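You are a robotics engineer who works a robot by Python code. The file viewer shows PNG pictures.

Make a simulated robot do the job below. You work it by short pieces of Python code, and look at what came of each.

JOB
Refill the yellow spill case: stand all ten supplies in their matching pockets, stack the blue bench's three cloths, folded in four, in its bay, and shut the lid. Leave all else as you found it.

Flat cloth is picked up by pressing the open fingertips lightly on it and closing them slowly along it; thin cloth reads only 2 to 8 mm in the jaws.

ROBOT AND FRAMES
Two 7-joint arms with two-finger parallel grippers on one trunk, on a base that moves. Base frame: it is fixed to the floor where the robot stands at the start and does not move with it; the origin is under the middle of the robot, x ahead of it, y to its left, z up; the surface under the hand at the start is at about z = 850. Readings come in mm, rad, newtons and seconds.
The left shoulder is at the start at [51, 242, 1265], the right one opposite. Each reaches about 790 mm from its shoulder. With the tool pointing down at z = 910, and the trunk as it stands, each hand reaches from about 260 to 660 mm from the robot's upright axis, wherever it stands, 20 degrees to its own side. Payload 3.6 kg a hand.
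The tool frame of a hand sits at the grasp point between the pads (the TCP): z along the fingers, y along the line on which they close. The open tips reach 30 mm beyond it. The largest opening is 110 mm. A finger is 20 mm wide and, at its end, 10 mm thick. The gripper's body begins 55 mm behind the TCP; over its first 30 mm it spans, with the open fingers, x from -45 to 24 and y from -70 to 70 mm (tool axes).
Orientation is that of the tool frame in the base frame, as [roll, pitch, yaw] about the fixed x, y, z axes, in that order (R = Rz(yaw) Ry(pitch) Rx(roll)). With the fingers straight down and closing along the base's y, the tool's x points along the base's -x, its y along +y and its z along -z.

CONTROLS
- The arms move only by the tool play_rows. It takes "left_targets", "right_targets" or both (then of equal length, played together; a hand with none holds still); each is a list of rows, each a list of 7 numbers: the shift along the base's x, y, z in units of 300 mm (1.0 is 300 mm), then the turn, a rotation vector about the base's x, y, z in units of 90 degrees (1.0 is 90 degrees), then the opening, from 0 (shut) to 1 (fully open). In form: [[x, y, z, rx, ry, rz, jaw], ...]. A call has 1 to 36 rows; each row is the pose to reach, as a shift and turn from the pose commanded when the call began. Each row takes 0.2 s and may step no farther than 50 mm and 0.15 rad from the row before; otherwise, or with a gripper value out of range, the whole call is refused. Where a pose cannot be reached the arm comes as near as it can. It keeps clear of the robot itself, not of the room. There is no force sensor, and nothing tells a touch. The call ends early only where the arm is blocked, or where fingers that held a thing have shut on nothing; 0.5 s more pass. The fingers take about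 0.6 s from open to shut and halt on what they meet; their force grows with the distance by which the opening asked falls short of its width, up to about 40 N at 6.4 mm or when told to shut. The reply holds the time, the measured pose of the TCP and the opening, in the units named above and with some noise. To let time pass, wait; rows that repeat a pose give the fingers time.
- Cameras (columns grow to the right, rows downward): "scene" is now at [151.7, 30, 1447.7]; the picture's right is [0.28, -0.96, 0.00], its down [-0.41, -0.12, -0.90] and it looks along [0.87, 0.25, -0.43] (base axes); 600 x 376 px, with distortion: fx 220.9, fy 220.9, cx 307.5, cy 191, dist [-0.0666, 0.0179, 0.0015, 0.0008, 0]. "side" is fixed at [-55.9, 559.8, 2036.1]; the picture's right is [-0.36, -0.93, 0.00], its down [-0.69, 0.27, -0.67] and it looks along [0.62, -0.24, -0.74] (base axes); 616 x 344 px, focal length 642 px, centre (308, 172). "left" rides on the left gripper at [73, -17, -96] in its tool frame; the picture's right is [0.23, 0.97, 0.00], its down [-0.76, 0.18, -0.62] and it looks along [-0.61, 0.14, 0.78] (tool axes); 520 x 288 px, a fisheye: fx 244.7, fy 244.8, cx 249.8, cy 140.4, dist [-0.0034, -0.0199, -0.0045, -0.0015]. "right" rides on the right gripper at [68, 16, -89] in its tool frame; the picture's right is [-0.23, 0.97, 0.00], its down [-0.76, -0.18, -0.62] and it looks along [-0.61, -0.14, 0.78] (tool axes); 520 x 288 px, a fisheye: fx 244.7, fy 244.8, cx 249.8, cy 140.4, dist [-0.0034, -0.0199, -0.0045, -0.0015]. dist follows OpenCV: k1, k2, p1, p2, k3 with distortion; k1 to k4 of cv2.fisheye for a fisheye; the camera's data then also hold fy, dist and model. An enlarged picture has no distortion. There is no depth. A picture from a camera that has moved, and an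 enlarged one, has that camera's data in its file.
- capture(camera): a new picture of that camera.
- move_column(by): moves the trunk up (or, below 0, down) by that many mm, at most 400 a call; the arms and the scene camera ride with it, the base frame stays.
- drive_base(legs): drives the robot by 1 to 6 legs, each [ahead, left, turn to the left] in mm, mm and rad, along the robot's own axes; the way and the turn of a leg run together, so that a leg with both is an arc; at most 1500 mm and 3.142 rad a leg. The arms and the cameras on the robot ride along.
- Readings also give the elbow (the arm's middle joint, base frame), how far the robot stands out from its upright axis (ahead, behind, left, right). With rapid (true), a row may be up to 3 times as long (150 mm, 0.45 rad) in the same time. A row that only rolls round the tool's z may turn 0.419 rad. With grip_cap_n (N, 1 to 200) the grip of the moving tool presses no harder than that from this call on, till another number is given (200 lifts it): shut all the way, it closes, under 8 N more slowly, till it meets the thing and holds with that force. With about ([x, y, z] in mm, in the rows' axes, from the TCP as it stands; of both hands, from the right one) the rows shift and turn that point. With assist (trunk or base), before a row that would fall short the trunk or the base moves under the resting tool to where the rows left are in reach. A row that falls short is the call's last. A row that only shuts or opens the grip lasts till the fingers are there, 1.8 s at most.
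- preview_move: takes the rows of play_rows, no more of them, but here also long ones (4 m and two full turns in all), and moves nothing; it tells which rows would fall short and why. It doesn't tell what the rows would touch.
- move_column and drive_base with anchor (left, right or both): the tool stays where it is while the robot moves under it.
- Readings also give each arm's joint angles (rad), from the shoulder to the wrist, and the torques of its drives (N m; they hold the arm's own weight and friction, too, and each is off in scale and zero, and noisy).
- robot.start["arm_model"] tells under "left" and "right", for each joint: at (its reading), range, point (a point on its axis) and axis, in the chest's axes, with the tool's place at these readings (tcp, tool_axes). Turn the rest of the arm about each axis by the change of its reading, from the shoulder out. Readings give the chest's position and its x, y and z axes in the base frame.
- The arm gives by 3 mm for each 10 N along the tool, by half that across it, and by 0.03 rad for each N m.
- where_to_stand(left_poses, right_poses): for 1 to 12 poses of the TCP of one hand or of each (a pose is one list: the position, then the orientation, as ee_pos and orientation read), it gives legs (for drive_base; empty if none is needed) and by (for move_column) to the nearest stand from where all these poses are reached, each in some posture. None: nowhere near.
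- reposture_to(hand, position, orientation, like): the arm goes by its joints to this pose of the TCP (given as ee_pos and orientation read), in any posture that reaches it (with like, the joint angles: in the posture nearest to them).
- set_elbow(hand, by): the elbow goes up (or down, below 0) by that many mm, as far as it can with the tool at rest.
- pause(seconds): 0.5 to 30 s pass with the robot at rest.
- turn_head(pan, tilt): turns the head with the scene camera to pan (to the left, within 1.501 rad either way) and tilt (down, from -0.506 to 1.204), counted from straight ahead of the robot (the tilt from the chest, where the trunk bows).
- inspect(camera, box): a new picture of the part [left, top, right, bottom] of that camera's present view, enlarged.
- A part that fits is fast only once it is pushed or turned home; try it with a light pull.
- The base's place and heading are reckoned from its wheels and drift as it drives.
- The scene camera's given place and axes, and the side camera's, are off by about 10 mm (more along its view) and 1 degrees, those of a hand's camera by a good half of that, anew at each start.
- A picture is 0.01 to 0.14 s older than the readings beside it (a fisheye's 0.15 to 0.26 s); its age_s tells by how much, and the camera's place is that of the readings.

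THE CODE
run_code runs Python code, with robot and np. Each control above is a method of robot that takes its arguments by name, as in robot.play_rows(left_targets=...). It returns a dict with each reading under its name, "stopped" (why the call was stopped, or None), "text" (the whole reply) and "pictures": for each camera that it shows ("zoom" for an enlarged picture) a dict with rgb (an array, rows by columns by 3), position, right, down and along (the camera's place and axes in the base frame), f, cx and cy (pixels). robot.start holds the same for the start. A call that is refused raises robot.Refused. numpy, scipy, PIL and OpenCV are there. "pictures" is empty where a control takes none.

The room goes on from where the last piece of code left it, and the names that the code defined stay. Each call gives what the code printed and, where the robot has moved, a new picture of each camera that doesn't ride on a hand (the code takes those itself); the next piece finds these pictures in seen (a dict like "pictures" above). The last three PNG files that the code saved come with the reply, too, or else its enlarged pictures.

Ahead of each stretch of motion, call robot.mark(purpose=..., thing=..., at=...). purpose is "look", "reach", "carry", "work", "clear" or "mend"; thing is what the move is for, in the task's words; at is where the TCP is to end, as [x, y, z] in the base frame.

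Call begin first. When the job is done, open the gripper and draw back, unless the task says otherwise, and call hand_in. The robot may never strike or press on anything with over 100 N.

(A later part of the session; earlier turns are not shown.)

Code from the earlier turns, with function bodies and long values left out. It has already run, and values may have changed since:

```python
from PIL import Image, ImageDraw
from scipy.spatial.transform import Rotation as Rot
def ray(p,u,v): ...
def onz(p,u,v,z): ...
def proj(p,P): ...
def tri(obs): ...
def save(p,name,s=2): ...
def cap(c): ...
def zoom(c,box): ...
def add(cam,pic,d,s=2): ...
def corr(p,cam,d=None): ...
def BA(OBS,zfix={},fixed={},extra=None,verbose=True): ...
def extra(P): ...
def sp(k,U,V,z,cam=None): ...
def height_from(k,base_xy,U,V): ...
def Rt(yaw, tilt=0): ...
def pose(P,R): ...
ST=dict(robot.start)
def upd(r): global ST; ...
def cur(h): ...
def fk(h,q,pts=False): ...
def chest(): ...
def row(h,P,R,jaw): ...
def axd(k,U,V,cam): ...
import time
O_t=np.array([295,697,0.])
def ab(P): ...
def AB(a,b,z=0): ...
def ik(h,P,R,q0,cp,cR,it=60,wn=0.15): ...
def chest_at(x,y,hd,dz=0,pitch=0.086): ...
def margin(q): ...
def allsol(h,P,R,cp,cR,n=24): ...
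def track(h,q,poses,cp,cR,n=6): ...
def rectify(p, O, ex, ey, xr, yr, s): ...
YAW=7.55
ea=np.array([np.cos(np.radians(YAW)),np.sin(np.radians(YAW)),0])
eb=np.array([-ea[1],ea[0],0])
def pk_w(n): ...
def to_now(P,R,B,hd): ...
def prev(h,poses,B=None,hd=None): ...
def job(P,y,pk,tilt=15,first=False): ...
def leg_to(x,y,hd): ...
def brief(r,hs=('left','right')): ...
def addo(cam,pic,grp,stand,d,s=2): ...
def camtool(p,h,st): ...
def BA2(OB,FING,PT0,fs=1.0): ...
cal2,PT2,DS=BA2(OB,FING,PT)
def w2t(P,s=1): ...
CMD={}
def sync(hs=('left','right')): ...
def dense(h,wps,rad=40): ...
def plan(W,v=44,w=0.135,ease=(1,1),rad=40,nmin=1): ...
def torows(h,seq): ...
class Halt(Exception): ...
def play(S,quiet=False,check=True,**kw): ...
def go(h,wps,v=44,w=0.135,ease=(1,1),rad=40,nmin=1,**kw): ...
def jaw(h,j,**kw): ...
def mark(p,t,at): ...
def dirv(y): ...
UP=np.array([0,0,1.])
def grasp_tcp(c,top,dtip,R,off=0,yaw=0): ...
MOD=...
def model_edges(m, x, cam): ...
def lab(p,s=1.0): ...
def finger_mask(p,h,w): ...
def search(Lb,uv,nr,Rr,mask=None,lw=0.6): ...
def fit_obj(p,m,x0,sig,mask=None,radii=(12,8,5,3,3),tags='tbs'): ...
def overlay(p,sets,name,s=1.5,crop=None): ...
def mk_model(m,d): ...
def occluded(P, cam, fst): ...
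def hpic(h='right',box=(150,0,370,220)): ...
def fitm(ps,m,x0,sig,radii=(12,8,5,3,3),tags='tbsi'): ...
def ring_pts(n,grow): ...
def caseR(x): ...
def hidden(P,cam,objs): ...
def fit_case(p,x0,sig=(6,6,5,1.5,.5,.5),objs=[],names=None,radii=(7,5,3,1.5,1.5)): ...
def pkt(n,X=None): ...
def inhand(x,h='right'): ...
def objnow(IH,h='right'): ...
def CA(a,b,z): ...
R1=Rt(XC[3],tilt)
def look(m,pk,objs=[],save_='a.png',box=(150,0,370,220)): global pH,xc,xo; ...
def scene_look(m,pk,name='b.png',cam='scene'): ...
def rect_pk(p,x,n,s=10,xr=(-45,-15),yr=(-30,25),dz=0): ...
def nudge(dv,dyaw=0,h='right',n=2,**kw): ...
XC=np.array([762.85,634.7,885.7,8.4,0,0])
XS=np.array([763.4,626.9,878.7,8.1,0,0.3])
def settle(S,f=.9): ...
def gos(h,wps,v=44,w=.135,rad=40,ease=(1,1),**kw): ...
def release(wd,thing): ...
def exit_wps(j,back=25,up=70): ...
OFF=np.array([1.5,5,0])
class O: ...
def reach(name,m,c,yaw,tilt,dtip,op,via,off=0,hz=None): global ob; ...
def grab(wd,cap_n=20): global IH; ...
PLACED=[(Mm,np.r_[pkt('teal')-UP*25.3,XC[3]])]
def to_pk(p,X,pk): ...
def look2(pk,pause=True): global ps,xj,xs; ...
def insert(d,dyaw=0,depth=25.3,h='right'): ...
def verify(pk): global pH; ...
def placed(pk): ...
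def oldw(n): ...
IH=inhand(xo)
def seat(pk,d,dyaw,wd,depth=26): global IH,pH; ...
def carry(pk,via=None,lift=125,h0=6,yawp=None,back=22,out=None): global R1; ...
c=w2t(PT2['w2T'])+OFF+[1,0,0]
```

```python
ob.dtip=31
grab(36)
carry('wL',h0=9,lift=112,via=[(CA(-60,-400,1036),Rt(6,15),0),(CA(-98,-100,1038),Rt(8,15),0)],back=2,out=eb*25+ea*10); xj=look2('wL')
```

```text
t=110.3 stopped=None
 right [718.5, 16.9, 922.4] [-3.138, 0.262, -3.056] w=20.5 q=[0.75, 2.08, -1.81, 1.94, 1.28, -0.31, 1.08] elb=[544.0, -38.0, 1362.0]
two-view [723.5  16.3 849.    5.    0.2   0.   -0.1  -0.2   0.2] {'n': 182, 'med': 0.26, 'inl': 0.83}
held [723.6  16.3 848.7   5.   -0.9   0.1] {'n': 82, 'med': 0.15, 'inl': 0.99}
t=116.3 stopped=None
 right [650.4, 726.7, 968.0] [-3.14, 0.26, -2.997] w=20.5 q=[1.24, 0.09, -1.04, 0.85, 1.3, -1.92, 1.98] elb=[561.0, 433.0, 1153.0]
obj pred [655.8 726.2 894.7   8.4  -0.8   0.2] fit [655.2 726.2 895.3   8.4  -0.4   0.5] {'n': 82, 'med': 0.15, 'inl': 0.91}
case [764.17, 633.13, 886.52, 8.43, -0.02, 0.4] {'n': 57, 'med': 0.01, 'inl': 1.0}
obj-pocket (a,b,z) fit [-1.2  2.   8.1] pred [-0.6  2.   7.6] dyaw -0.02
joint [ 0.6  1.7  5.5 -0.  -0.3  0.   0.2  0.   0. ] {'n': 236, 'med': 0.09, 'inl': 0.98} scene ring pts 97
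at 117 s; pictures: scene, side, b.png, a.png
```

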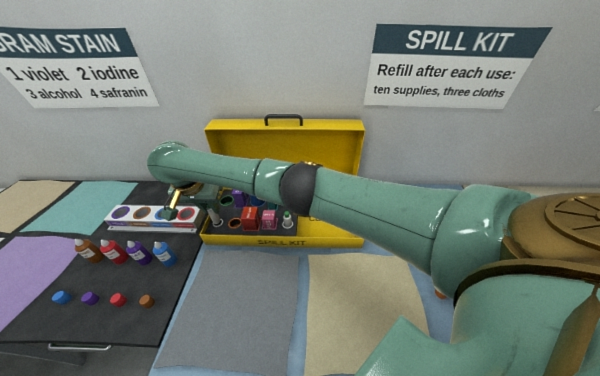

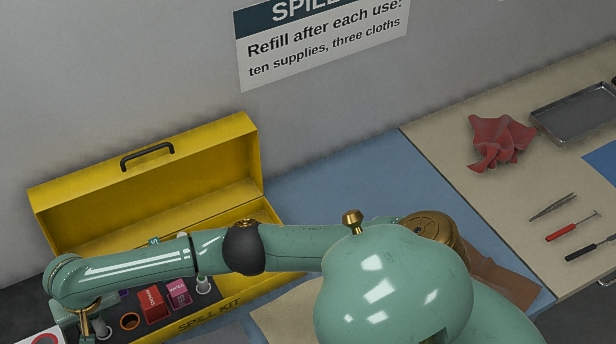

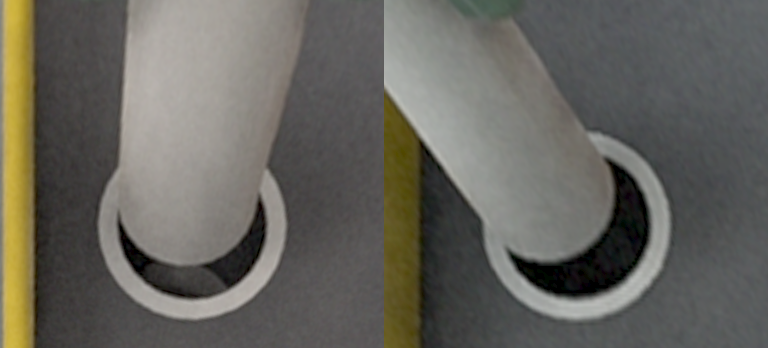

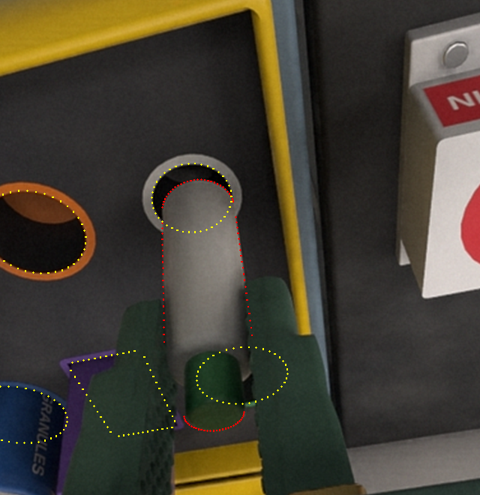

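```python
seat('wL',[0.3,1.7,5.5],0,29)
def prevs(h,poses,dA,dB,dH):
    x,y,th=ST['robot x, y, heading']; B=np.array([x,y,0])+ea*dA+eb*dB
    return prev(h,poses,B,np.degrees(th)+dH)
cb=w2t(PT2['b2T'])+OFF+[2,-2,0]; co=w2t(PT2['orT'])+OFF+[2,-2,0]
def chain2(c,top,dt,yaw,pk,tilt):
    R=Rt(yaw,tilt); R1=Rt(8.4,tilt); G=grasp_tcp(c,top,dt,R); Hv=pkt(pk)+UP*(G[2]-848)
    return [(CA(-93,0,1030),R1),(CA(-100,-330,1030),Rt((yaw+8)/2,tilt)),(G+UP*75,R),(G,R),(G+UP*60,R),(G+UP*110+ea*40+eb*60,R),(CA(-90,-300,1060),Rt((yaw+8)/2,tilt)),(Hv+UP*90-ea*30,R1),(Hv+UP*10,R1),(Hv-UP*25,R1)]
for dA,dB,dH in [(0,0,0),(0,55,0),(0,45,6),(-10,70,5)]:
    for yaw in (8,35):
        print((dA,dB,dH,yaw),'b2:',prevs('right',chain2(cb,946,40,yaw,'gL',18),dA,dB,dH)[:105],'| or:',prevs('right',chain2(co,941,30,yaw+10,'orange',12),dA,dB,dH)[:105])
```

```text
cmd-meas [ 0.4 -0.7  0.4] slip [-0.1 -0.1 -0.2] [ 0.  -0.6 -0. ] {'n': 51, 'med': 0.43, 'inl': 0.73}
(0, 0, 0, 8) b2: right hand would fall short: row 3, 6, 7, 9, 10 (row 3: joint 4 at its end; short by 78.0 mm and 0.0 rad; | or: right hand would fall short: row 3, 4, 5, 6, 7 (row 3: joint 4 at its end; short by 148.0 mm and 0.035 ra
(0, 0, 0, 35) b2: right hand would fall short: row 9, 10 (row 9: the arm is stretched; short by 43.0 mm and 0.0 rad; the la | or: right hand would fall short: row 3, 4, 5, 6, 7 (row 3: joint 4 at its end; short by 135.0 mm and 0.175 ra
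(0, 55, 0, 8) b2: every row is in reach | or: right hand would fall short: row 3, 6, 7 (row 3: joint 4 at its end; short by 95.0 mm and 0.035 rad; anot
(0, 55, 0, 35) b2: every row is in reach | or: right hand would fall short: row 6, 7 (row 6: joint 2, 4 at its end; short by 22.0 mm and 0.0 rad; anothe
(0, 45, 6, 8) b2: every row is in reach | or: right hand would fall short: row 3, 6, 7, 8, 9, 10 (row 3: joint 4 at its end; short by 116.0 mm and 0.05
(0, 45, 6, 35) b2: every row is in reach | or: right hand would fall short: row 6, 7, 8, 9, 10 (row 6: joint 2, 4 at its end; short by 22.0 mm and 0.0 r
(-10, 70, 5, 8) b2: every row is in reach | or: right hand would fall short: row 10 (row 10: joint 1, 2 at its end; short by 30.0 mm and 0.0 rad; another
(-10, 70, 5, 35) b2: every row is in reach | or: right hand would fall short: row 10 (row 10: joint 1, 2 at its end; short by 30.0 mm and 0.0 rad; another
at 119 s; pictures: scene, side, c.png
```

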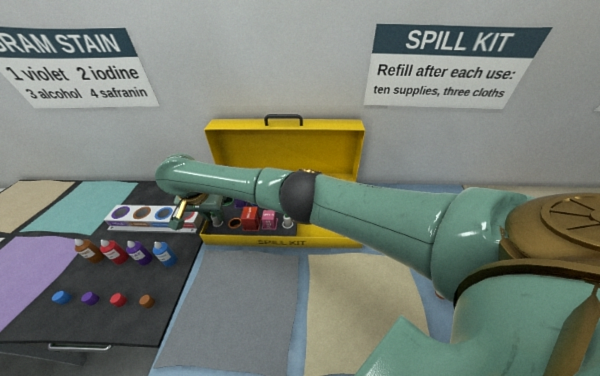

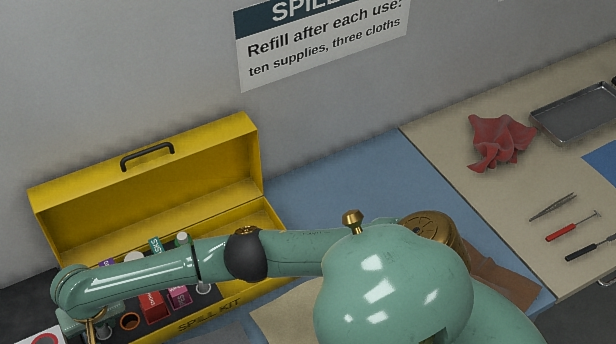

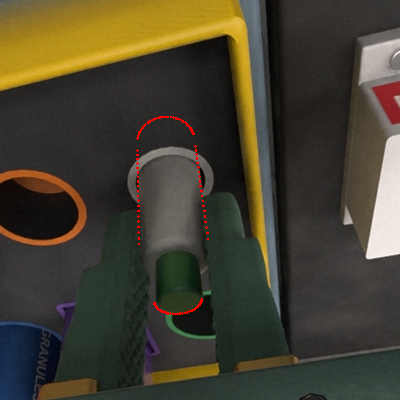

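```python
def chain3(c,top,dt,yaw,pk,tilt):
    R=Rt(yaw,tilt); R1=Rt(8.4,tilt); G=grasp_tcp(c,top,dt,R); Hv=pkt(pk)+UP*(G[2]-848)
    return [(CA(-93,0,1030),R1),(CA(-100,-330,1020),Rt((yaw+8)/2,tilt)),(G+UP*70+ea*15,R),(G,R),(G+UP*45,R),(G+UP*85+ea*75+eb*70,R),(CA(-90,-300,1050),Rt((yaw+8)/2,tilt)),(Hv+UP*85-ea*10,R1),(Hv+UP*10,R1),(Hv-UP*25,R1)]
for dA,dB,dH in [(0,60,0),(-10,75,0),(0,75,-3)]:
    for yaw in (20,35):
        print((dA,dB,dH,yaw),'b2:',prevs('right',chain3(cb,946,40,yaw,'gL',18),dA,dB,dH)[26:105],'| or:',prevs('right',chain3(co,941,30,yaw+10,'orange',12),dA,dB,dH)[26:105])
```

```text
(0, 60, 0, 20) b2:  | or: 
(0, 60, 0, 35) b2:  | or: t: row 8, 9, 10 (row 8: joint 1, 2 at its end; short by 14.0 mm and 0.017 rad; 
(-10, 75, 0, 20) b2:  | or: t: row 9, 10 (row 9: joint 1, 2 at its end; short by 67.0 mm and 0.0 rad; anoth
(-10, 75, 0, 35) b2:  | or: t: row 9, 10 (row 9: joint 1, 2 at its end; short by 67.0 mm and 0.0 rad; anoth
(0, 75, -3, 20) b2:  | or: 
(0, 75, -3, 35) b2:  | or:
at 119 s; pictures: scene, side
```

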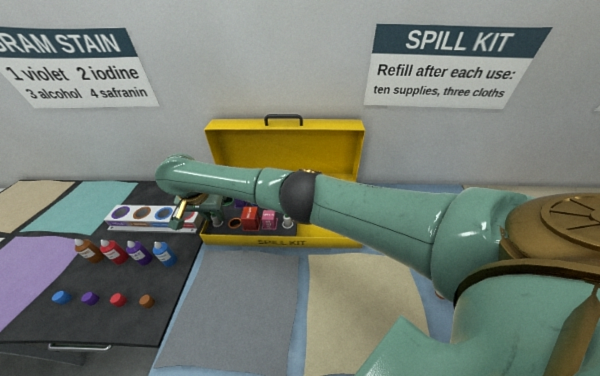

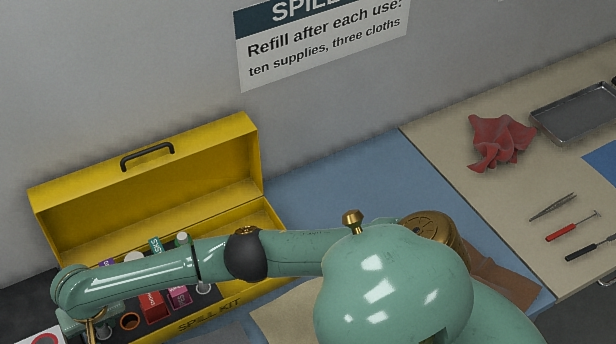

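```python
P,R,j=CMD['right']; mark('clear','white bottle',CA(-100,-400,1020))
go('right',[(P+UP*45-ea*4,R,j,15),(CA(-95,60,1015),R,.35),(CA(-105,-420,1020),Rt(14,17),.5)],quiet=True)
x,y,th=ST['robot x, y, heading']; B=np.array([x,y,0])+eb*70
mark('reach','bleach bottle',[cb[0],cb[1],935])
r=brief(robot.drive_base(legs=[leg_to(B[0],B[1],np.degrees(th)-3)]),('right',)); sync(); print(r['robot x, y, heading'])
CMD['right']=(CMD['right'][0],CMD['right'][1],.5)
MOD['bleach']=('cyl',[(18.45,0,82),(11,83,98.5)])
reach('bleach bottle',MOD['bleach'],cb,22,18,40,56,[],off=-2,hz=56)
```

```text
t=123.7 stopped=None
 right [706.4, 240.7, 1019.8] [-3.142, 0.298, -2.955] w=53.6 q=[0.52, 2.09, -1.07, 2.3, 1.42, -0.83, 1.49] elb=[543.0, 43.0, 1393.0]
[150.3, 389.5, 0.836]
t=125.5 stopped=None
 right [625.3, 87.8, 991.2] [-3.141, 0.318, -2.758] w=56.6 q=[0.69, 2.38, -1.8, 2.28, 1.09, -0.18, 0.82] elb=[454.0, 16.0, 1432.0]
bleach bottle expected [630.2  88.2] fit [630.9  86.1 846.4  22.   -0.1  -0. ] {'n': 100, 'med': 0.24, 'inl': 0.97}
at 126 s; pictures: scene, side, a.png
```

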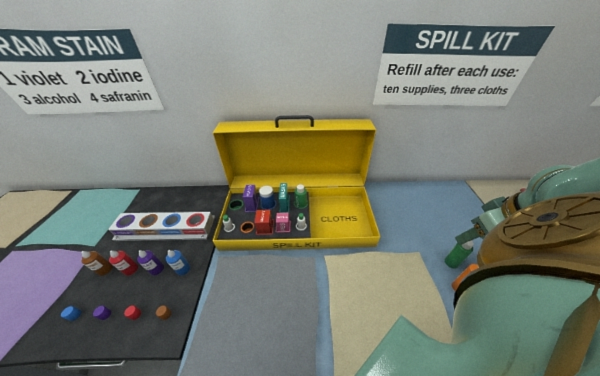

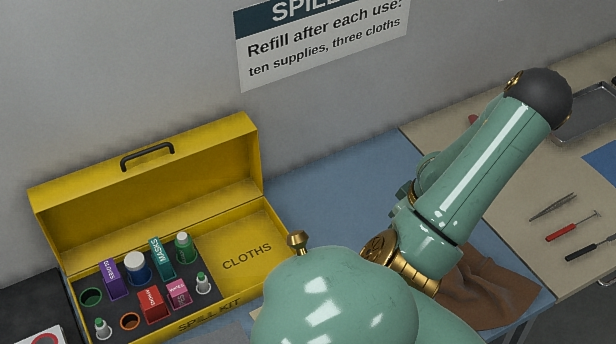

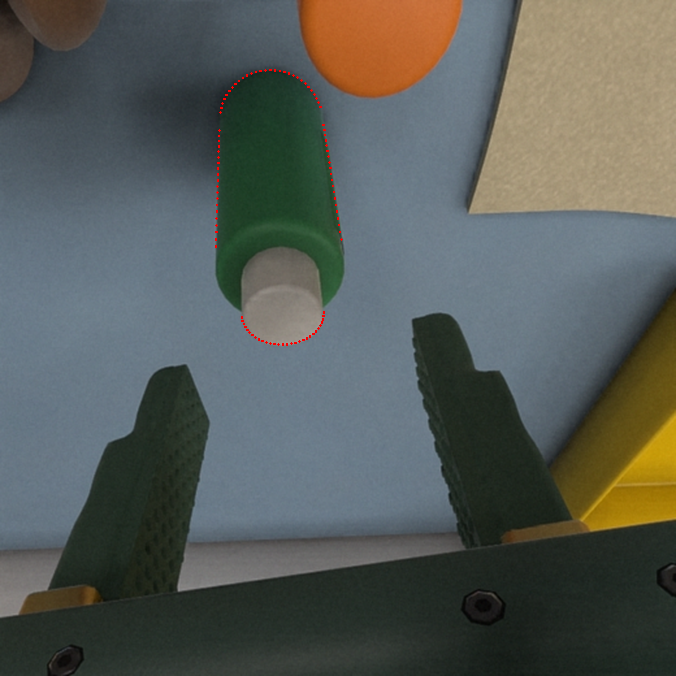

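```python
p=corr(cap('scene'),'scene'); u,v=proj(p,pkt('blue',XS)-ea*45)[0]; ps=corr(zoom('scene',[u-60,v-38,u+60,v+38]),'scene')
toS=lambda x,X:np.r_[caseR(XS).apply(caseR([0,0,0,X[3],0,0]).inv().apply(x[:3]-X[:3]))+XS[:3],x[3]-X[3]+XS[3],0,0]
xs,i2=fit_case(ps,XS,objs=[(m,toS(x,XC)) for m,x in PLACED],sig=(5,5,.5,.7,.1,.1)); print(XS,xs.round(2).tolist(),i2)
dX=xs-XS; dX[2]=0; dX[4:]=0; XS=xs.copy(); XC=XC+dX
PLACED=[(m,x+dX[:4]) for m,x in PLACED]
XC[:3]+=[-0.5,-2.0,-1.0]
grab(50)
carry('gL',h0=8,lift=118,via=[(CA(-90,-300,1055),Rt(14,18),0),(CA(-70,40,1058),Rt(9,18),0)],back=15,out=ea*50+eb*60); xj=look2('gL')
```

```text
[763.4 626.9 878.7   8.1   0.    0.3] [763.32, 625.7, 878.85, 8.02, 0.01, 0.3] {'n': 153, 'med': 0.14, 'inl': 1.0}
t=128.0 stopped=None
 right [626.3, 85.5, 934.1] [-3.14, 0.314, -2.756] w=36.1 q=[1.0, 2.26, -2.03, 2.19, 0.94, -0.32, 0.92] elb=[452.0, -18.0, 1365.0]
two-view [629.2  86.  850.5  22.   -0.   -0.5  -0.3  -0.3  -1.4] {'n': 188, 'med': 0.92, 'inl': 0.54}
held [630.   87.3 849.9  22.   -0.2  -0.2] {'n': 92, 'med': 0.24, 'inl': 0.93}
t=133.7 stopped=None
 right [742.8, 736.9, 977.6] [-3.138, 0.314, -2.995] w=36.1 q=[1.23, 0.18, -0.91, 0.81, 1.17, -1.84, 1.72] elb=[582.0, 458.0, 1155.0]
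obj pred [746.9 737.5 893.3   8.3  -0.3  -0.2] fit [746.4 737.2 893.    8.3  -0.3   0.3] {'n': 92, 'med': 0.31, 'inl': 0.86}
case [764.64, 632.19, 885.79, 8.05, 0.08, 0.03] {'n': 7, 'med': 0.09, 'inl': 1.0}
obj-pocket (a,b,z) fit [-3.4  0.6  7.1] pred [-2.9  0.7  7.3] dyaw 0.22
joint [-0.6  0.2  2.4  0.2 -0.7  0.4  0.2  0.   0. ] {'n': 244, 'med': 0.2, 'inl': 0.94} scene ring pts 117
at 134 s; pictures: scene, side, b.png, a.png
```

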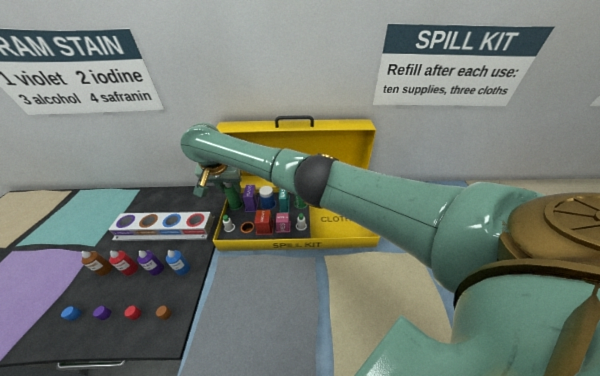

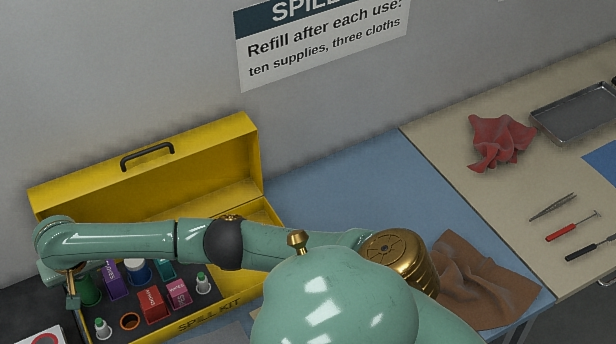

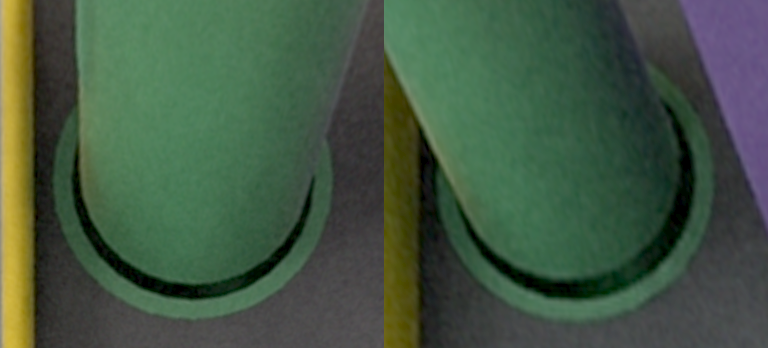

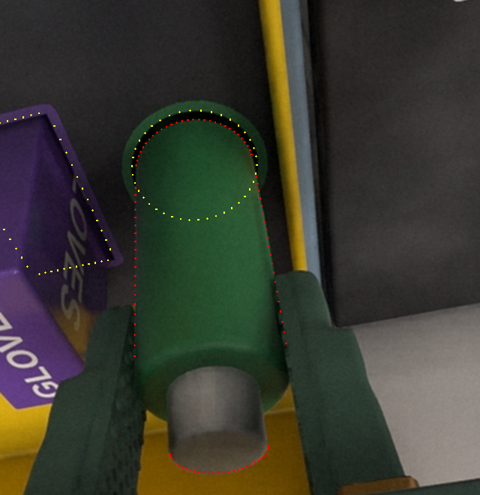

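```python
seat('gL',[-0.9,0.2,2.4],0,43)
P,R,j=CMD['right']
co2=co+[0.5,-2,0]
MOD['orange']=('cyl',[(15.1,0,93)])
def reach(name,m,c,yaw,tilt,dtip,op,via,off=0,hz=None,pre=None):
    global ob
    ob=O(); ob.name,ob.m,ob.yaw,ob.tilt,ob.dtip,ob.op,ob.off=name,m,yaw,tilt,dtip,op,off
    ob.H=m[3] if m[0]=='box' else m[1][-1][2]
    R=Rt(yaw,tilt); G=grasp_tcp(c,848+ob.H,dtip,R,off,yaw); hz=hz or dtip+20
    mark('reach',name,G)
    gos('right',via+[(G+UP*hz+(UP*30 if pre is None else pre),R,op/110,25),(G+UP*hz,R,op/110)])
    ob.pA=hpic(); isb=m[0]=='box'
    x,i=fitm([ob.pA],m,[c[0],c[1],848,yaw],[6,6,2,4 if isb else 1e-3,.3,.3],radii=(22,14,8,5,3,3)); ob.x=x[:6]
    print(name,'expected',c[:2],'fit',ob.x.round(1),i)
    overlay(ob.pA,[(model_edges(m,ob.x,ob.pA['position'])[0],'red')],'a.png',1.3)
reach('orange tube',MOD['orange'],co2,32,12,28,50,[(P+UP*50-ea*3,R,j,15),(CA(-45,70,1030),R,.42),(CA(-100,-330,1025),Rt(20,14),.45)],hz=44,pre=UP*15+ea*25+eb*25)
```

```text
cmd-meas [-0.5 -0.8  0. ] slip [-0.2  0.1  0.2] [-0.   0.1  0.2] {'n': 62, 'med': 0.51, 'inl': 0.74}
t=141.2 stopped=None
 right [558.5, 94.2, 986.5] [-3.138, 0.209, -2.581] w=49.0 q=[0.64, 2.44, -1.89, 2.42, 0.91, -0.18, 0.78] elb=[445.0, 23.0, 1446.0]
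orange tube expected [561.   94.4] fit [561.8  95.3 843.8  32.   -0.1   0.2] {'n': 100, 'med': 0.27, 'inl': 1.0}
at 141 s; pictures: scene, side, c.png, a.png
```

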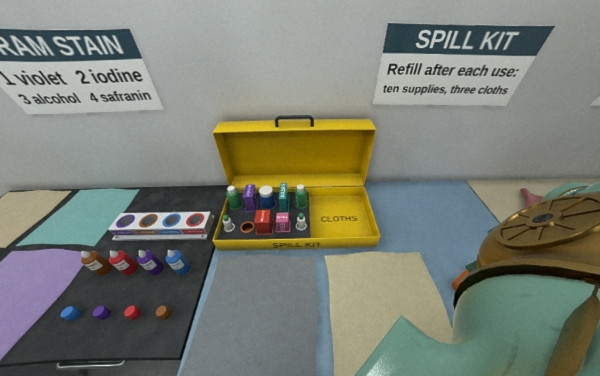

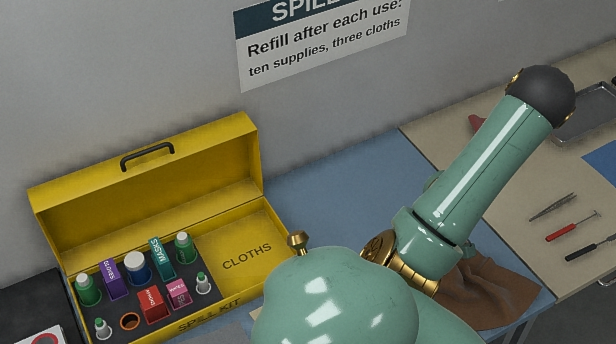

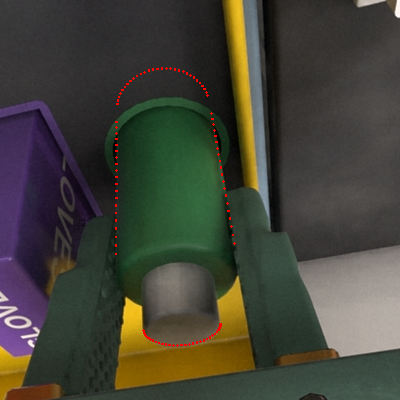

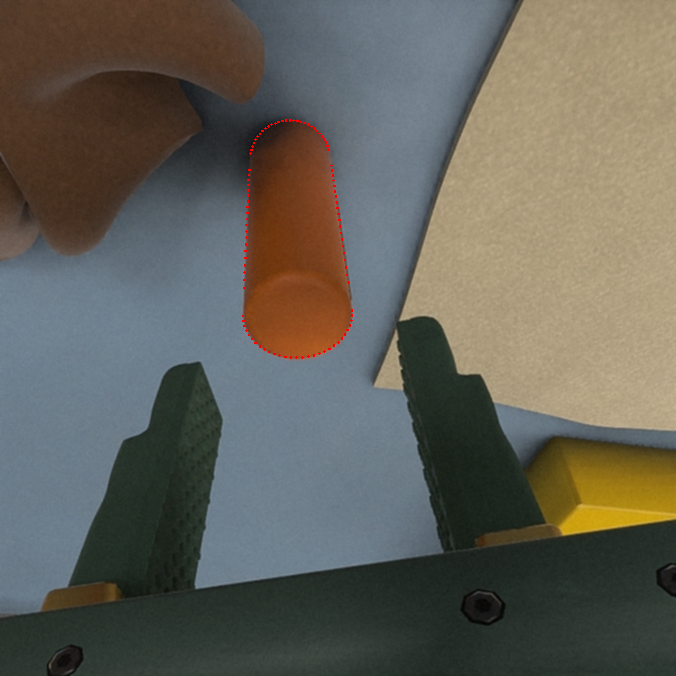

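```python
grab(44)
ob.m2=ob.m; x,i=fitm([ob.pB],ob.m2,ob.x,[2,2,1.5,1e-3,1,1],radii=(6,4,3,3)); print(x[:6].round(1),i); IH=inhand(x[:6])
G,R0,_=CMD['right']; R1=Rt(XC[3],12); Hv=pkt('orange')+UP*7-R1.apply(IH[0]); mark('carry','orange tube',Hv-UP*32)
gos('right',[(G+UP*42,R0,0),(G+UP*85+ea*75+eb*70,Rt(28,12),0),(CA(-92,-290,1050),Rt(17,12),0),(Hv+UP*82-eb*15,R1,0,25),(Hv+UP*40,R1,0,12),(Hv,R1,0)])
xj=look2('orange')
```

```text
t=143.0 stopped=None
 right [559.5, 95.5, 938.1] [-3.137, 0.208, -2.579] w=28.9 q=[0.9, 2.32, -2.08, 2.34, 0.82, -0.35, 0.86] elb=[443.0, -12.0, 1388.0]
two-view [560.   94.6 847.9  32.   -0.3  -0.3  -0.5   0.   -0.3] {'n': 175, 'med': 0.3, 'inl': 0.94}
held [560.2  94.5 847.8  32.   -0.8  -0.2] {'n': 74, 'med': 0.11, 'inl': 1.0}
[562.1  95.3 844.4  32.   -0.5   1.2] {'n': 72, 'med': 0.28, 'inl': 1.0}
t=147.8 stopped=None
 right [659.4, 673.4, 985.3] [-3.142, 0.213, -2.995] w=28.9 q=[1.1, 0.44, -1.01, 1.45, 1.59, -2.19, 2.23] elb=[616.0, 381.0, 1127.0]
obj pred [662.2 672.6 891.6   8.2  -0.2   0.9] fit [661.6 673.1 892.    8.2  -0.2   0.6] {'n': 72, 'med': 0.18, 'inl': 0.89}
case [763.85, 632.31, 885.55, 8.23, 0.02, 0.05] {'n': 11, 'med': 0.02, 'inl': 1.0}
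obj-pocket (a,b,z) fit [-2.4  2.   6.4] pred [-1.8  1.4  6. ] dyaw 0.0
joint [-2.7  2.   7.   0.  -0.4 -0.1 -0.1  0.  -0. ] {'n': 243, 'med': 0.13, 'inl': 0.91} scene ring pts 137
at 148 s; pictures: scene, side, b.png, a.png
```

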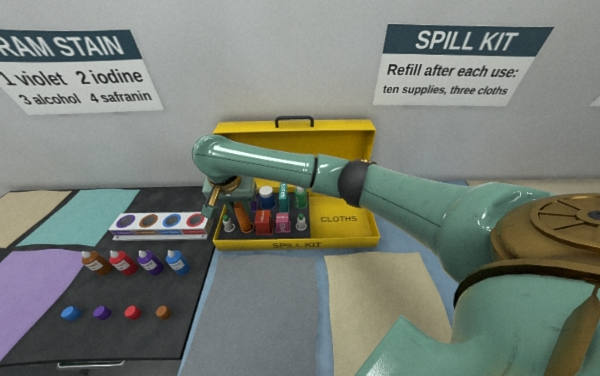

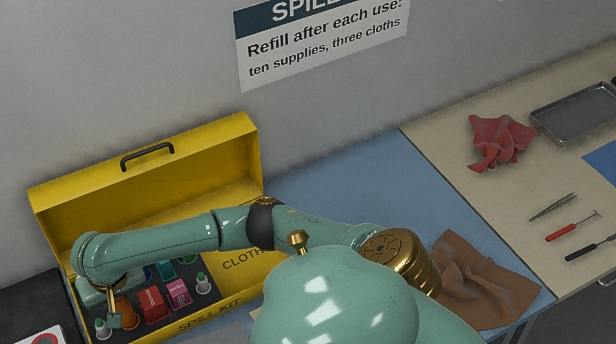

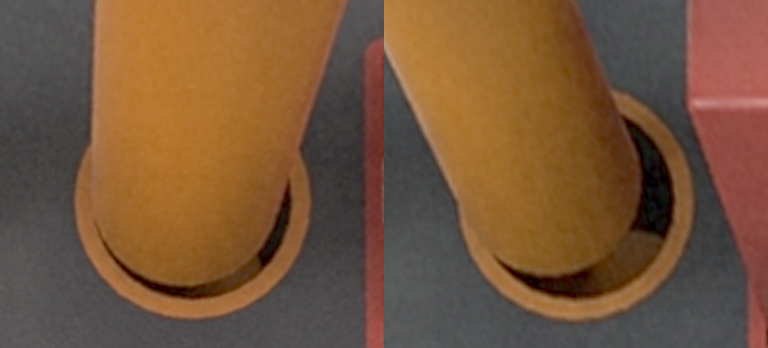

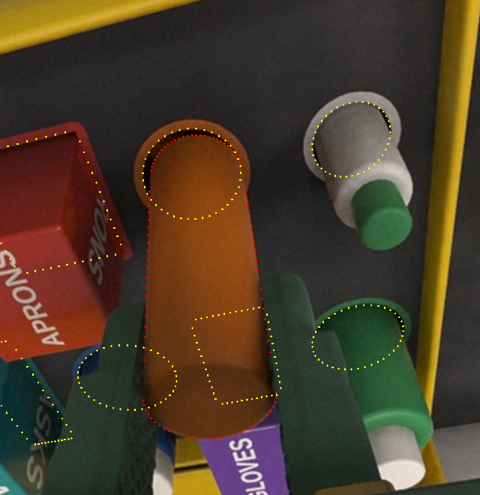

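```python
seat('orange',[-3.0,2.0,7.0],0,40)
def Rc(h,pitch=0,yaw=0,roll=0):
    # closing along the bench's depth, camera to the outside; pitch>0: fingers point away from the robot
    s=1 if h=='right' else -1
    return Rot.from_euler('z',YAW+.3+yaw,degrees=True)*Rot.from_euler('x',roll,degrees=True)*Rot.from_euler('y',-pitch,degrees=True)*Rt(90*s,0)
def T(a,b,z): return w2t(AB(a-4,b+3,z))
def prev2(W,B,hd):
    args={h+'_targets':[row(h,*to_now(P,R,B,hd),1) for P,R in W[h]] for h in W}
    t=robot.preview_move(**args)['text']
    return t.replace('with assist the robot looks for a place from which the rows are in reach','').replace(' (1 is at the shoulder)','')[:260]
for a0,b0 in [(-215,-300),(-250,-300),(-240,-400)]:
  B=T(a0,b0,0)
  for nm,bl,br in [('beige',-335,-548),('gray',-40,-250)]:
    W={h:[(T(120,b+sg*60,1020),Rc(h,0,-sg*-30)),(T(35,b,930),Rc(h)),(T(35,b,880),Rc(h)),(T(140,b,1000),Rc(h,-5)),(T(250,b,895),Rc(h,-12))] for h,b,sg in(('left',bl,1),('right',br,-1))}
    print(a0,b0,nm,prev2(W,B,YAW+.3))
  print('  bay',prev2({'right':[(T(200,-450,1000),Rc('right')),(T(455,-367,1010),Rc('right',30)),(T(350,-367,890),Rc('right',25))]},B,YAW+.3))
```

```text
cmd-meas [-0.3 -1.5 -0. ] slip [ 0.1 -0.1  0.2] [-0.   0.2 -0.1] {'n': 43, 'med': 0.23, 'inl': 0.88}
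-215 -300 beige every row is in reach
-215 -300 gray every row is in reach
  bay every row is in reach
-250 -300 beige every row is in reach
-250 -300 gray every row is in reach
  bay every row is in reach
-240 -400 beige every row is in reach
-240 -400 gray right hand would fall short: row 5 (row 5: joint 2 at its end; short by 71.0 mm and 0.07 rad; the last pose is in reach with the trunk moved by -250.0 mm; )
  bay right hand would fall short: row 2 (row 2: joint 2 at its end; short by 24.0 mm and 0.035 rad; another posture of the arm reaches the last pose; )
at 150 s; pictures: scene, side, c.png
```

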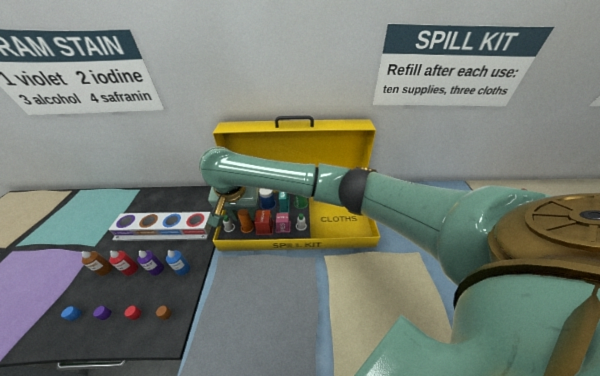

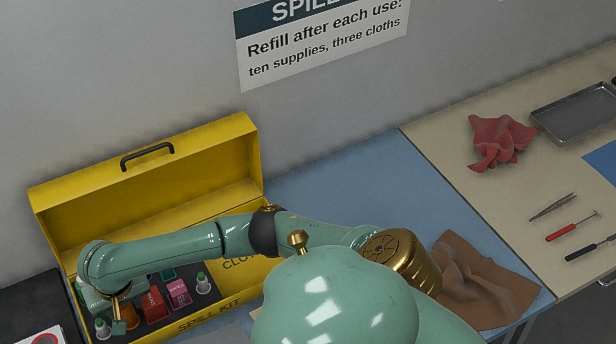

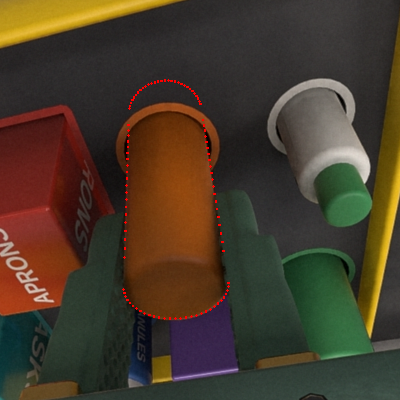

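```python
print(ST['clock'],cur('right')[0],CMD['right'][0],ST['right_gripper_width'])
P,R,j=CMD['right']; Pc=T(305,-255,1060); mark('clear','orange tube',Pc)
go('right',[(P+UP*50-ea*3,R,j,15),(Pc,Rt(YAW+60,0),.45)])
B=T(-235,-300,0); mark('reach','beige cloth',T(150,-600,1060))
r=brief(robot.drive_base(legs=[leg_to(B[0],B[1],YAW+.3)])); print(r['robot x, y, heading'],B)
js={h:CMD[h][2] for h in CMD}; sync()
for h in js: CMD[h]=(CMD[h][0],CMD[h][1],js[h])
r=upd(robot.turn_head(pan=-0.05,tilt=0.95))
```

```text
150.4 [664.  671.7 952.6] [663.4 669.7 952.4] 39.9
t=153.0 stopped=None
 right [624.9, 492.9, 1060.1] [-3.138, 0.0, -1.963] w=48.6 q=[1.01, 1.0, -0.84, 2.11, 2.27, -2.4, 1.52] elb=[656.0, 217.0, 1169.0]
t=155.6 stopped=None
 left [347.8, 883.1, 1163.8] [-3.135, 0.005, -3.016] w=109.8 q=[0.36, 2.13, -0.39, 2.05, 2.48, -1.51, 0.66] elb=[66.0, 886.0, 1424.0]
 right [524.1, 141.5, 1060.1] [-3.138, -0.002, -2.677] w=48.6 q=[1.02, 1.0, -0.84, 2.11, 2.28, -2.4, 1.53] elb=[368.0, -88.0, 1169.0]
[97.9, 371.4, 0.125] [ 95.7 373.3   0. ]
at 157 s; pictures: scene, side
```

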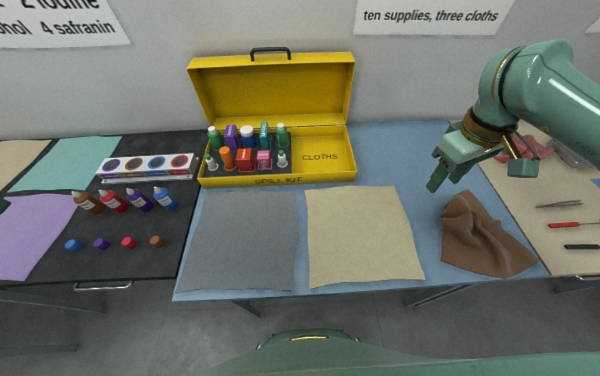

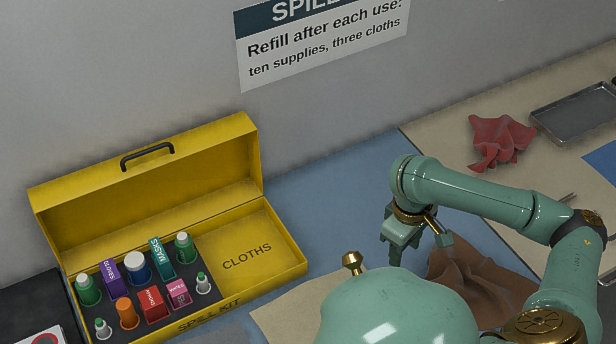

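```python
def top(p,ar,br,s=2.5,z=852,name=None,grid=50,gam=.8,marks=[]):
    im=rectify(p,O_t+UP*z,ea,eb,ar,br,s); im=(255*(im/255.)**gam).astype(np.uint8); I=Image.fromarray(im); d=ImageDraw.Draw(I,'RGBA')
    for a in np.arange(np.ceil(ar[0]/grid)*grid,ar[1],grid):
        y=(ar[1]-a)*s; d.line([0,y,I.width,y],fill=(255,255,0,60)); d.text((2,y-11),'%d'%a,fill=(255,255,0,255))
    for b in np.arange(np.ceil(br[0]/grid)*grid,br[1],grid):
        x=(br[1]-b)*s; d.line([x,0,x,I.height],fill=(255,255,0,60)); d.text((x+2,2),'%d'%b,fill=(255,255,0,255))
    for a,b in marks:
        x,y=(br[1]-b)*s,(ar[1]-a)*s; d.ellipse([x-3,y-3,x+3,y+3],outline=(255,0,0,255))
    if name: I.save(name)
    return I
def szoom(ar,br,cam='scene',z=852):
    p=corr(cap(cam),cam); uv=proj(p,[AB(a,b,z) for a in ar for b in br]); Hh,Ww=p['rgb'].shape[:2]
    box=[max(0,uv[:,0].min()),max(0,uv[:,1].min()),min(Ww,uv[:,0].max()),min(Hh,uv[:,1].max())]
    return corr(zoom(cam,box),cam)
pc=szoom((300,530),(10,-480),z=890); save(pc,'b.png',2)
pb=szoom((-20,330),(20,-600)); top(pb,(-30,340),(-620,30),1.8,name='a.png')
```

```text
at 157 s; pictures: b.png, a.png
```

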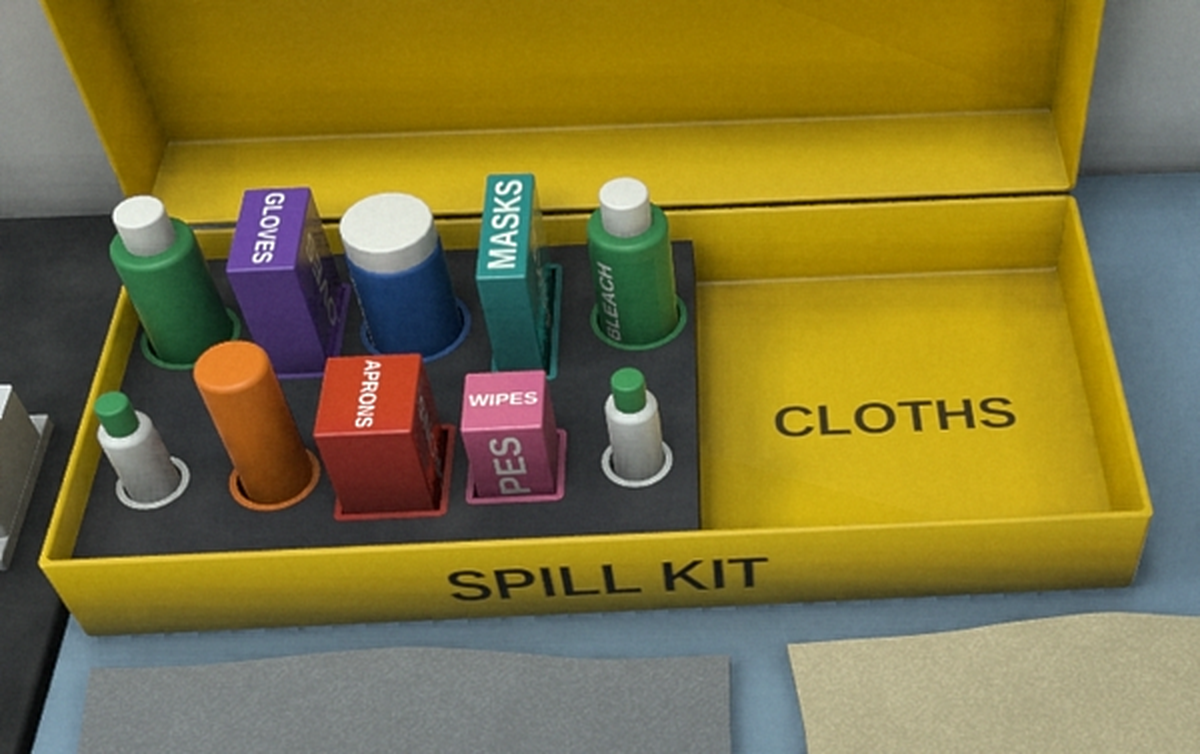

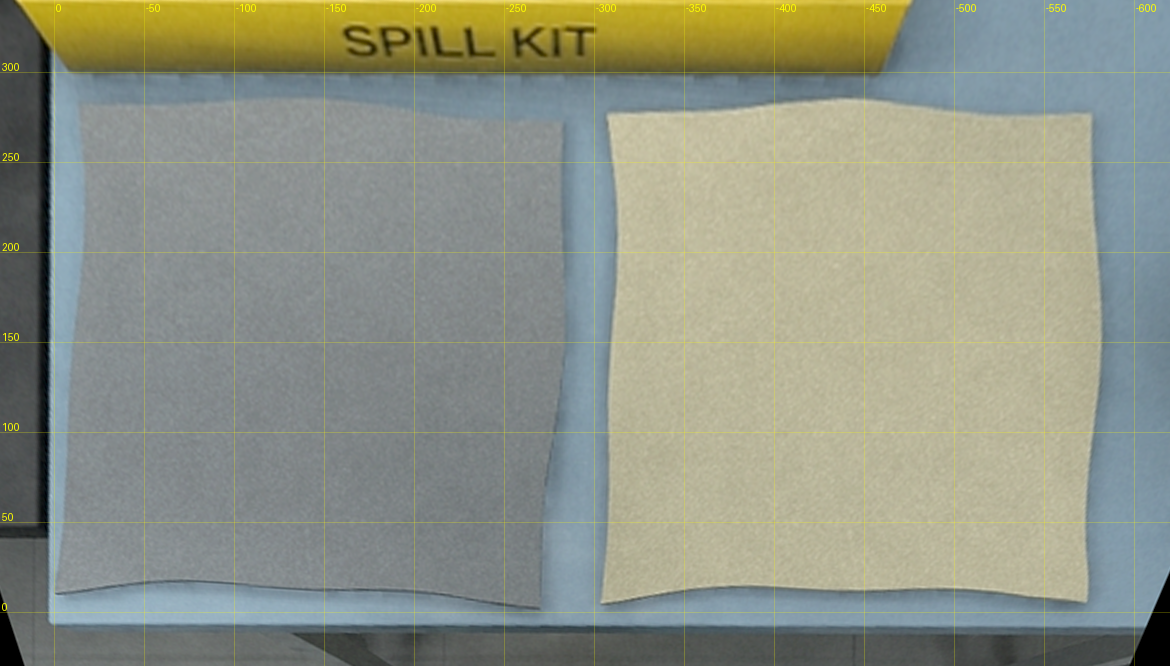

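```python
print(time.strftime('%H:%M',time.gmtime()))
def Rc(h,pitch=0,yaw=0,roll=0):
    s=1 if h=='right' else -1
    return Rot.from_euler('z',YAW+yaw,degrees=True)*Rot.from_euler('x',roll,degrees=True)*Rot.from_euler('y',-pitch,degrees=True)*Rt(90*s,0)
def go2(W,v=44,w=.135,ease=(1,1),rad=40,nmin=1,st=False,**kw):
    S=plan(W,v,w,ease,rad,nmin); return play(settle(S) if st else S,**kw)
J=lambda mm:mm/110
mark('reach','beige cloth',AB(36,-545,880))
go2({'left':[(AB(110,-120,1060),Rc('left',0,35),J(60)),(AB(45,-315,965),Rc('left'),J(46),25),(AB(36,-326,925),Rc('left'),J(46))],
     'right':[(AB(110,-580,1020),Rc('right',0,-30),J(48)),(AB(45,-548,965),Rc('right'),J(46),25),(AB(36,-544,925),Rc('right'),J(46))]},st=True)
upd(robot.pause(seconds=.5))
HP={h:hpic(h,(130,0,390,260)) for h in('left','right')}
save(np.hstack([HP['left']['rgb'],HP['right']['rgb']]),'a.png',1.3)
```

```text
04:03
Traceback (most recent call last):
  File "code59", line 10, in <module>
    go2({'left':[(AB(110,-120,1060),Rc('left',0,35),J(60)),(AB(45,-315,965),Rc('left'),J(46),25),(AB(36,-326,925),Rc('left'),J(46))],
    ~~~^^^^^^^^^^^^^^^^^^^^^^^^^^^^^^^^^^^^^^^^^^^^^^^^^^^^^^^^^^^^^^^^^^^^^^^^^^^^^^^^^^^^^^^^^^^^^^^^^^^^^^^^^^^^^^^^^^^^^^^^^^^^^^
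  File "code59", line 7, in go2
    S=plan(W,v,w,ease,rad,nmin); return play(settle(S) if st else S,**kw)
                                        ~~~~^^^^^^^^^^^^^^^^^^^^^^^^^^^^^
  File "code21", line 57, in play
    if 'every row is in reach' not in t: raise Halt('preview: '+t[:400])
                                         ^^^^^^^^^^^^^^^^^^^^^^^^^^^^^^^
Halt: preview: left hand would fall short: row 10, 11, 12, 13, 14, 15, 16 (row 10: joint 1, 2 at its end (1 is at the shoulder); short by 31.0 mm and 0.087 rad; another posture of the arm reaches the last pose; with assist the robot looks for a place from which the rows are in reach)
at 157 s; pictures: scene, side
```

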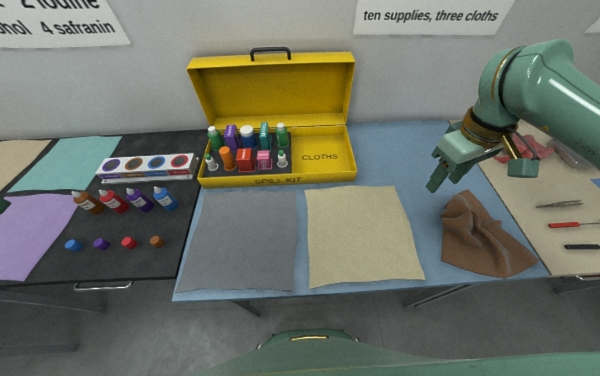

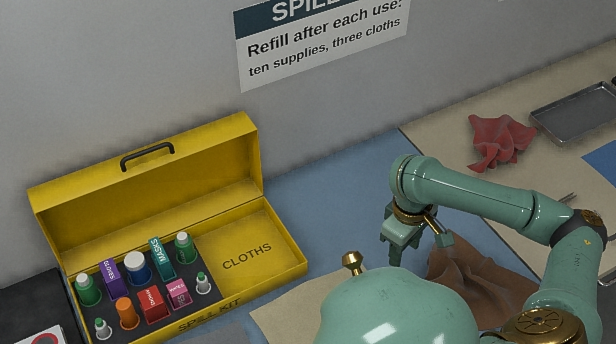

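```python
def pv(W,**kw):
    S=plan(W,**kw); t=robot.preview_move(**{h+'_targets':torows(h,S[h][:36]) for h in S})['text']
    return len(next(iter(S.values()))),t.replace('with assist the robot looks for a place from which the rows are in reach','').replace(' (1 is at the shoulder)','')[:200]
endL=[(AB(45,-315,965),Rc('left'),J(46),25),(AB(36,-326,925),Rc('left'),J(46))]
for a,b,z,y in [(150,0,1010,60),(200,-50,1010,50),(120,-20,990,70),(220,-100,1040,30),(120,-120,1020,60),(180,-120,1000,30)]:
    print((a,b,z,y),pv({'left':[(AB(a,b,z),Rc('left',0,y),J(60))]+endL}))
```

```text
(150, 0, 1010, 60) (16, 'left hand would fall short: row 10, 11, 12, 13, 14, 15, 16 (row 10: joint 1, 2 at its end; short by 5.0 mm and 0.017 rad; another posture of the arm reaches the last pose; )')
(200, -50, 1010, 50) (16, 'left hand would fall short: row 10, 11, 12, 13, 14, 15, 16 (row 10: joint 1, 2 at its end; short by 17.0 mm and 0.052 rad; another posture of the arm reaches the last pose; )')
(120, -20, 990, 70) (18, 'left hand would fall short: row 11, 12, 13, 14, 15, 16, 17, 18 (row 11: joint 1, 2 at its end; short by 13.0 mm and 0.035 rad; another posture of the arm reaches the last pose; )')
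(220, -100, 1040, 30) (17, 'left hand would fall short: row 10, 11, 12, 13, 14, 15, 16, 17 (row 10: joint 1, 2 at its end; short by 7.0 mm and 0.017 rad; another posture of the arm reaches the last pose; )')
(120, -120, 1020, 60) (18, 'left hand would fall short: row 10, 11, 12, 13, 14, 15, 16, 17, 18 (row 10: joint 1, 2 at its end; short by 7.0 mm and 0.035 rad; another posture of the arm reaches the last pose; )')
(180, -120, 1000, 30) (16, 'left hand would fall short: row 10, 11, 12, 13, 14, 15, 16 (row 10: joint 1, 2 at its end; short by 33.0 mm and 0.07 rad; another posture of the arm reaches the last pose; )')
at 157 s; pictures: scene, side
```

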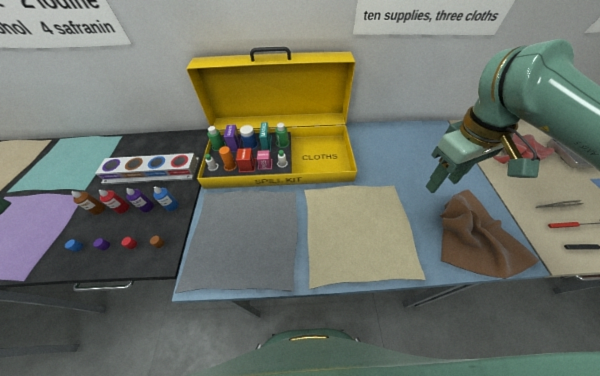

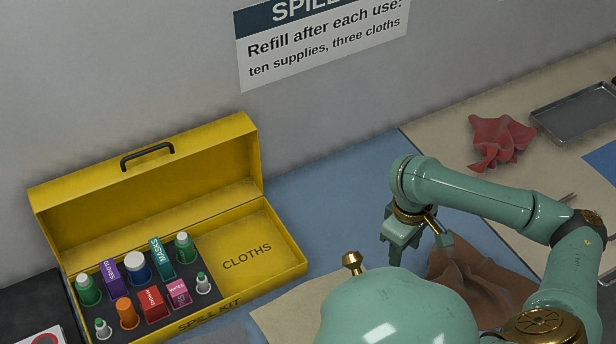

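```python
cp,cR=chest(); Pt_,Rt__=AB(70,-295,1010),Rc('left')
q,e,PP=ik('left',Pt_,Rt__,[1.0,1.0,-1.0,2.2,2.0,-2.1,1.5],cp,cR,it=30,wn=0.0); print(q.round(2).tolist(),e,PP[3])
q0=np.array(ST['left_joint angles'])
for s in np.linspace(0,1,7):
    T_,R_=fk('left',q0+(q-q0)*s); W_=cR@T_+cp; print(ab(W_),W_[2].round(),(cR@R_)[:,2].round(2).tolist())
```

```text
[1.12, 0.2, -1.31, 2.06, 2.12, -2.48, 1.11] 3.820599035264042e-05 [ 380.8  688.9 1113.1]
[ 76.4 177.4] 1165.0 [0.01, -0.01, -1.0]
[ 67.9 147.7] 1088.0 [-0.08, -0.19, -0.98]
[72.8 82.8] 1025.0 [-0.18, -0.29, -0.94]
[83.  -4.6] 986.0 [-0.28, -0.3, -0.91]
[  90.1 -102.3] 973.0 [-0.3, -0.22, -0.93]
[  87.6 -201. ] 983.0 [-0.22, -0.09, -0.97]
[  70. -295.] 1010.0 [-0.0, 0.0, -1.0]
at 157 s; pictures: none, as the robot has not moved
```

```python
mark('reach','beige cloth',AB(36,-326,880))
r=brief(robot.reposture_to(hand='left',position=[float(v) for v in Pt_],orientation=[float(v) for v in Rt__.as_euler('xyz')],like=[1.2,0.7,-1.4,2.06,2.3,-2.3,1.3]),('left',)); sync(('left',))
go2({'left':[(AB(55,-310,985),Rc('left'),J(70)),(AB(40,-322,955),Rc('left'),J(46),25),(AB(36,-326,925),Rc('left'),J(46))],
     'right':[(AB(100,-575,1015),Rc('right',0,-25),J(48)),(AB(42,-548,960),Rc('right'),J(46),25),(AB(36,-544,925),Rc('right'),J(46))]},st=True)
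upd(robot.pause(seconds=.5))
HP={h:hpic(h,(130,0,390,260)) for h in('left','right')}
save(np.hstack([HP['left']['rgb'],HP['right']['rgb']]),'a.png',1.3)
```

```text
t=160.5 stopped=None
 left [403.0, 413.5, 1009.8] [-3.141, -0.003, 1.706] w=109.8 q=[1.38, 0.24, -1.55, 2.06, 2.0, -2.04, 0.93] elb=[406.0, 702.0, 1183.0]
t=163.6 stopped=None
 left [374.0, 378.4, 925.2] [3.141, 0.0, 1.7] w=44.8 q=[1.18, 0.13, -1.66, 1.96, 1.72, -1.97, 0.92] elb=[388.0, 668.0, 1118.0]
 right [403.3, 162.6, 925.2] [3.138, 0.003, -1.438] w=46.0 q=[0.2, 0.86, -0.55, 2.4, 1.7, -2.35, 0.26] elb=[254.0, -78.0, 1055.0]
at 164 s; pictures: scene, side, a.png
```

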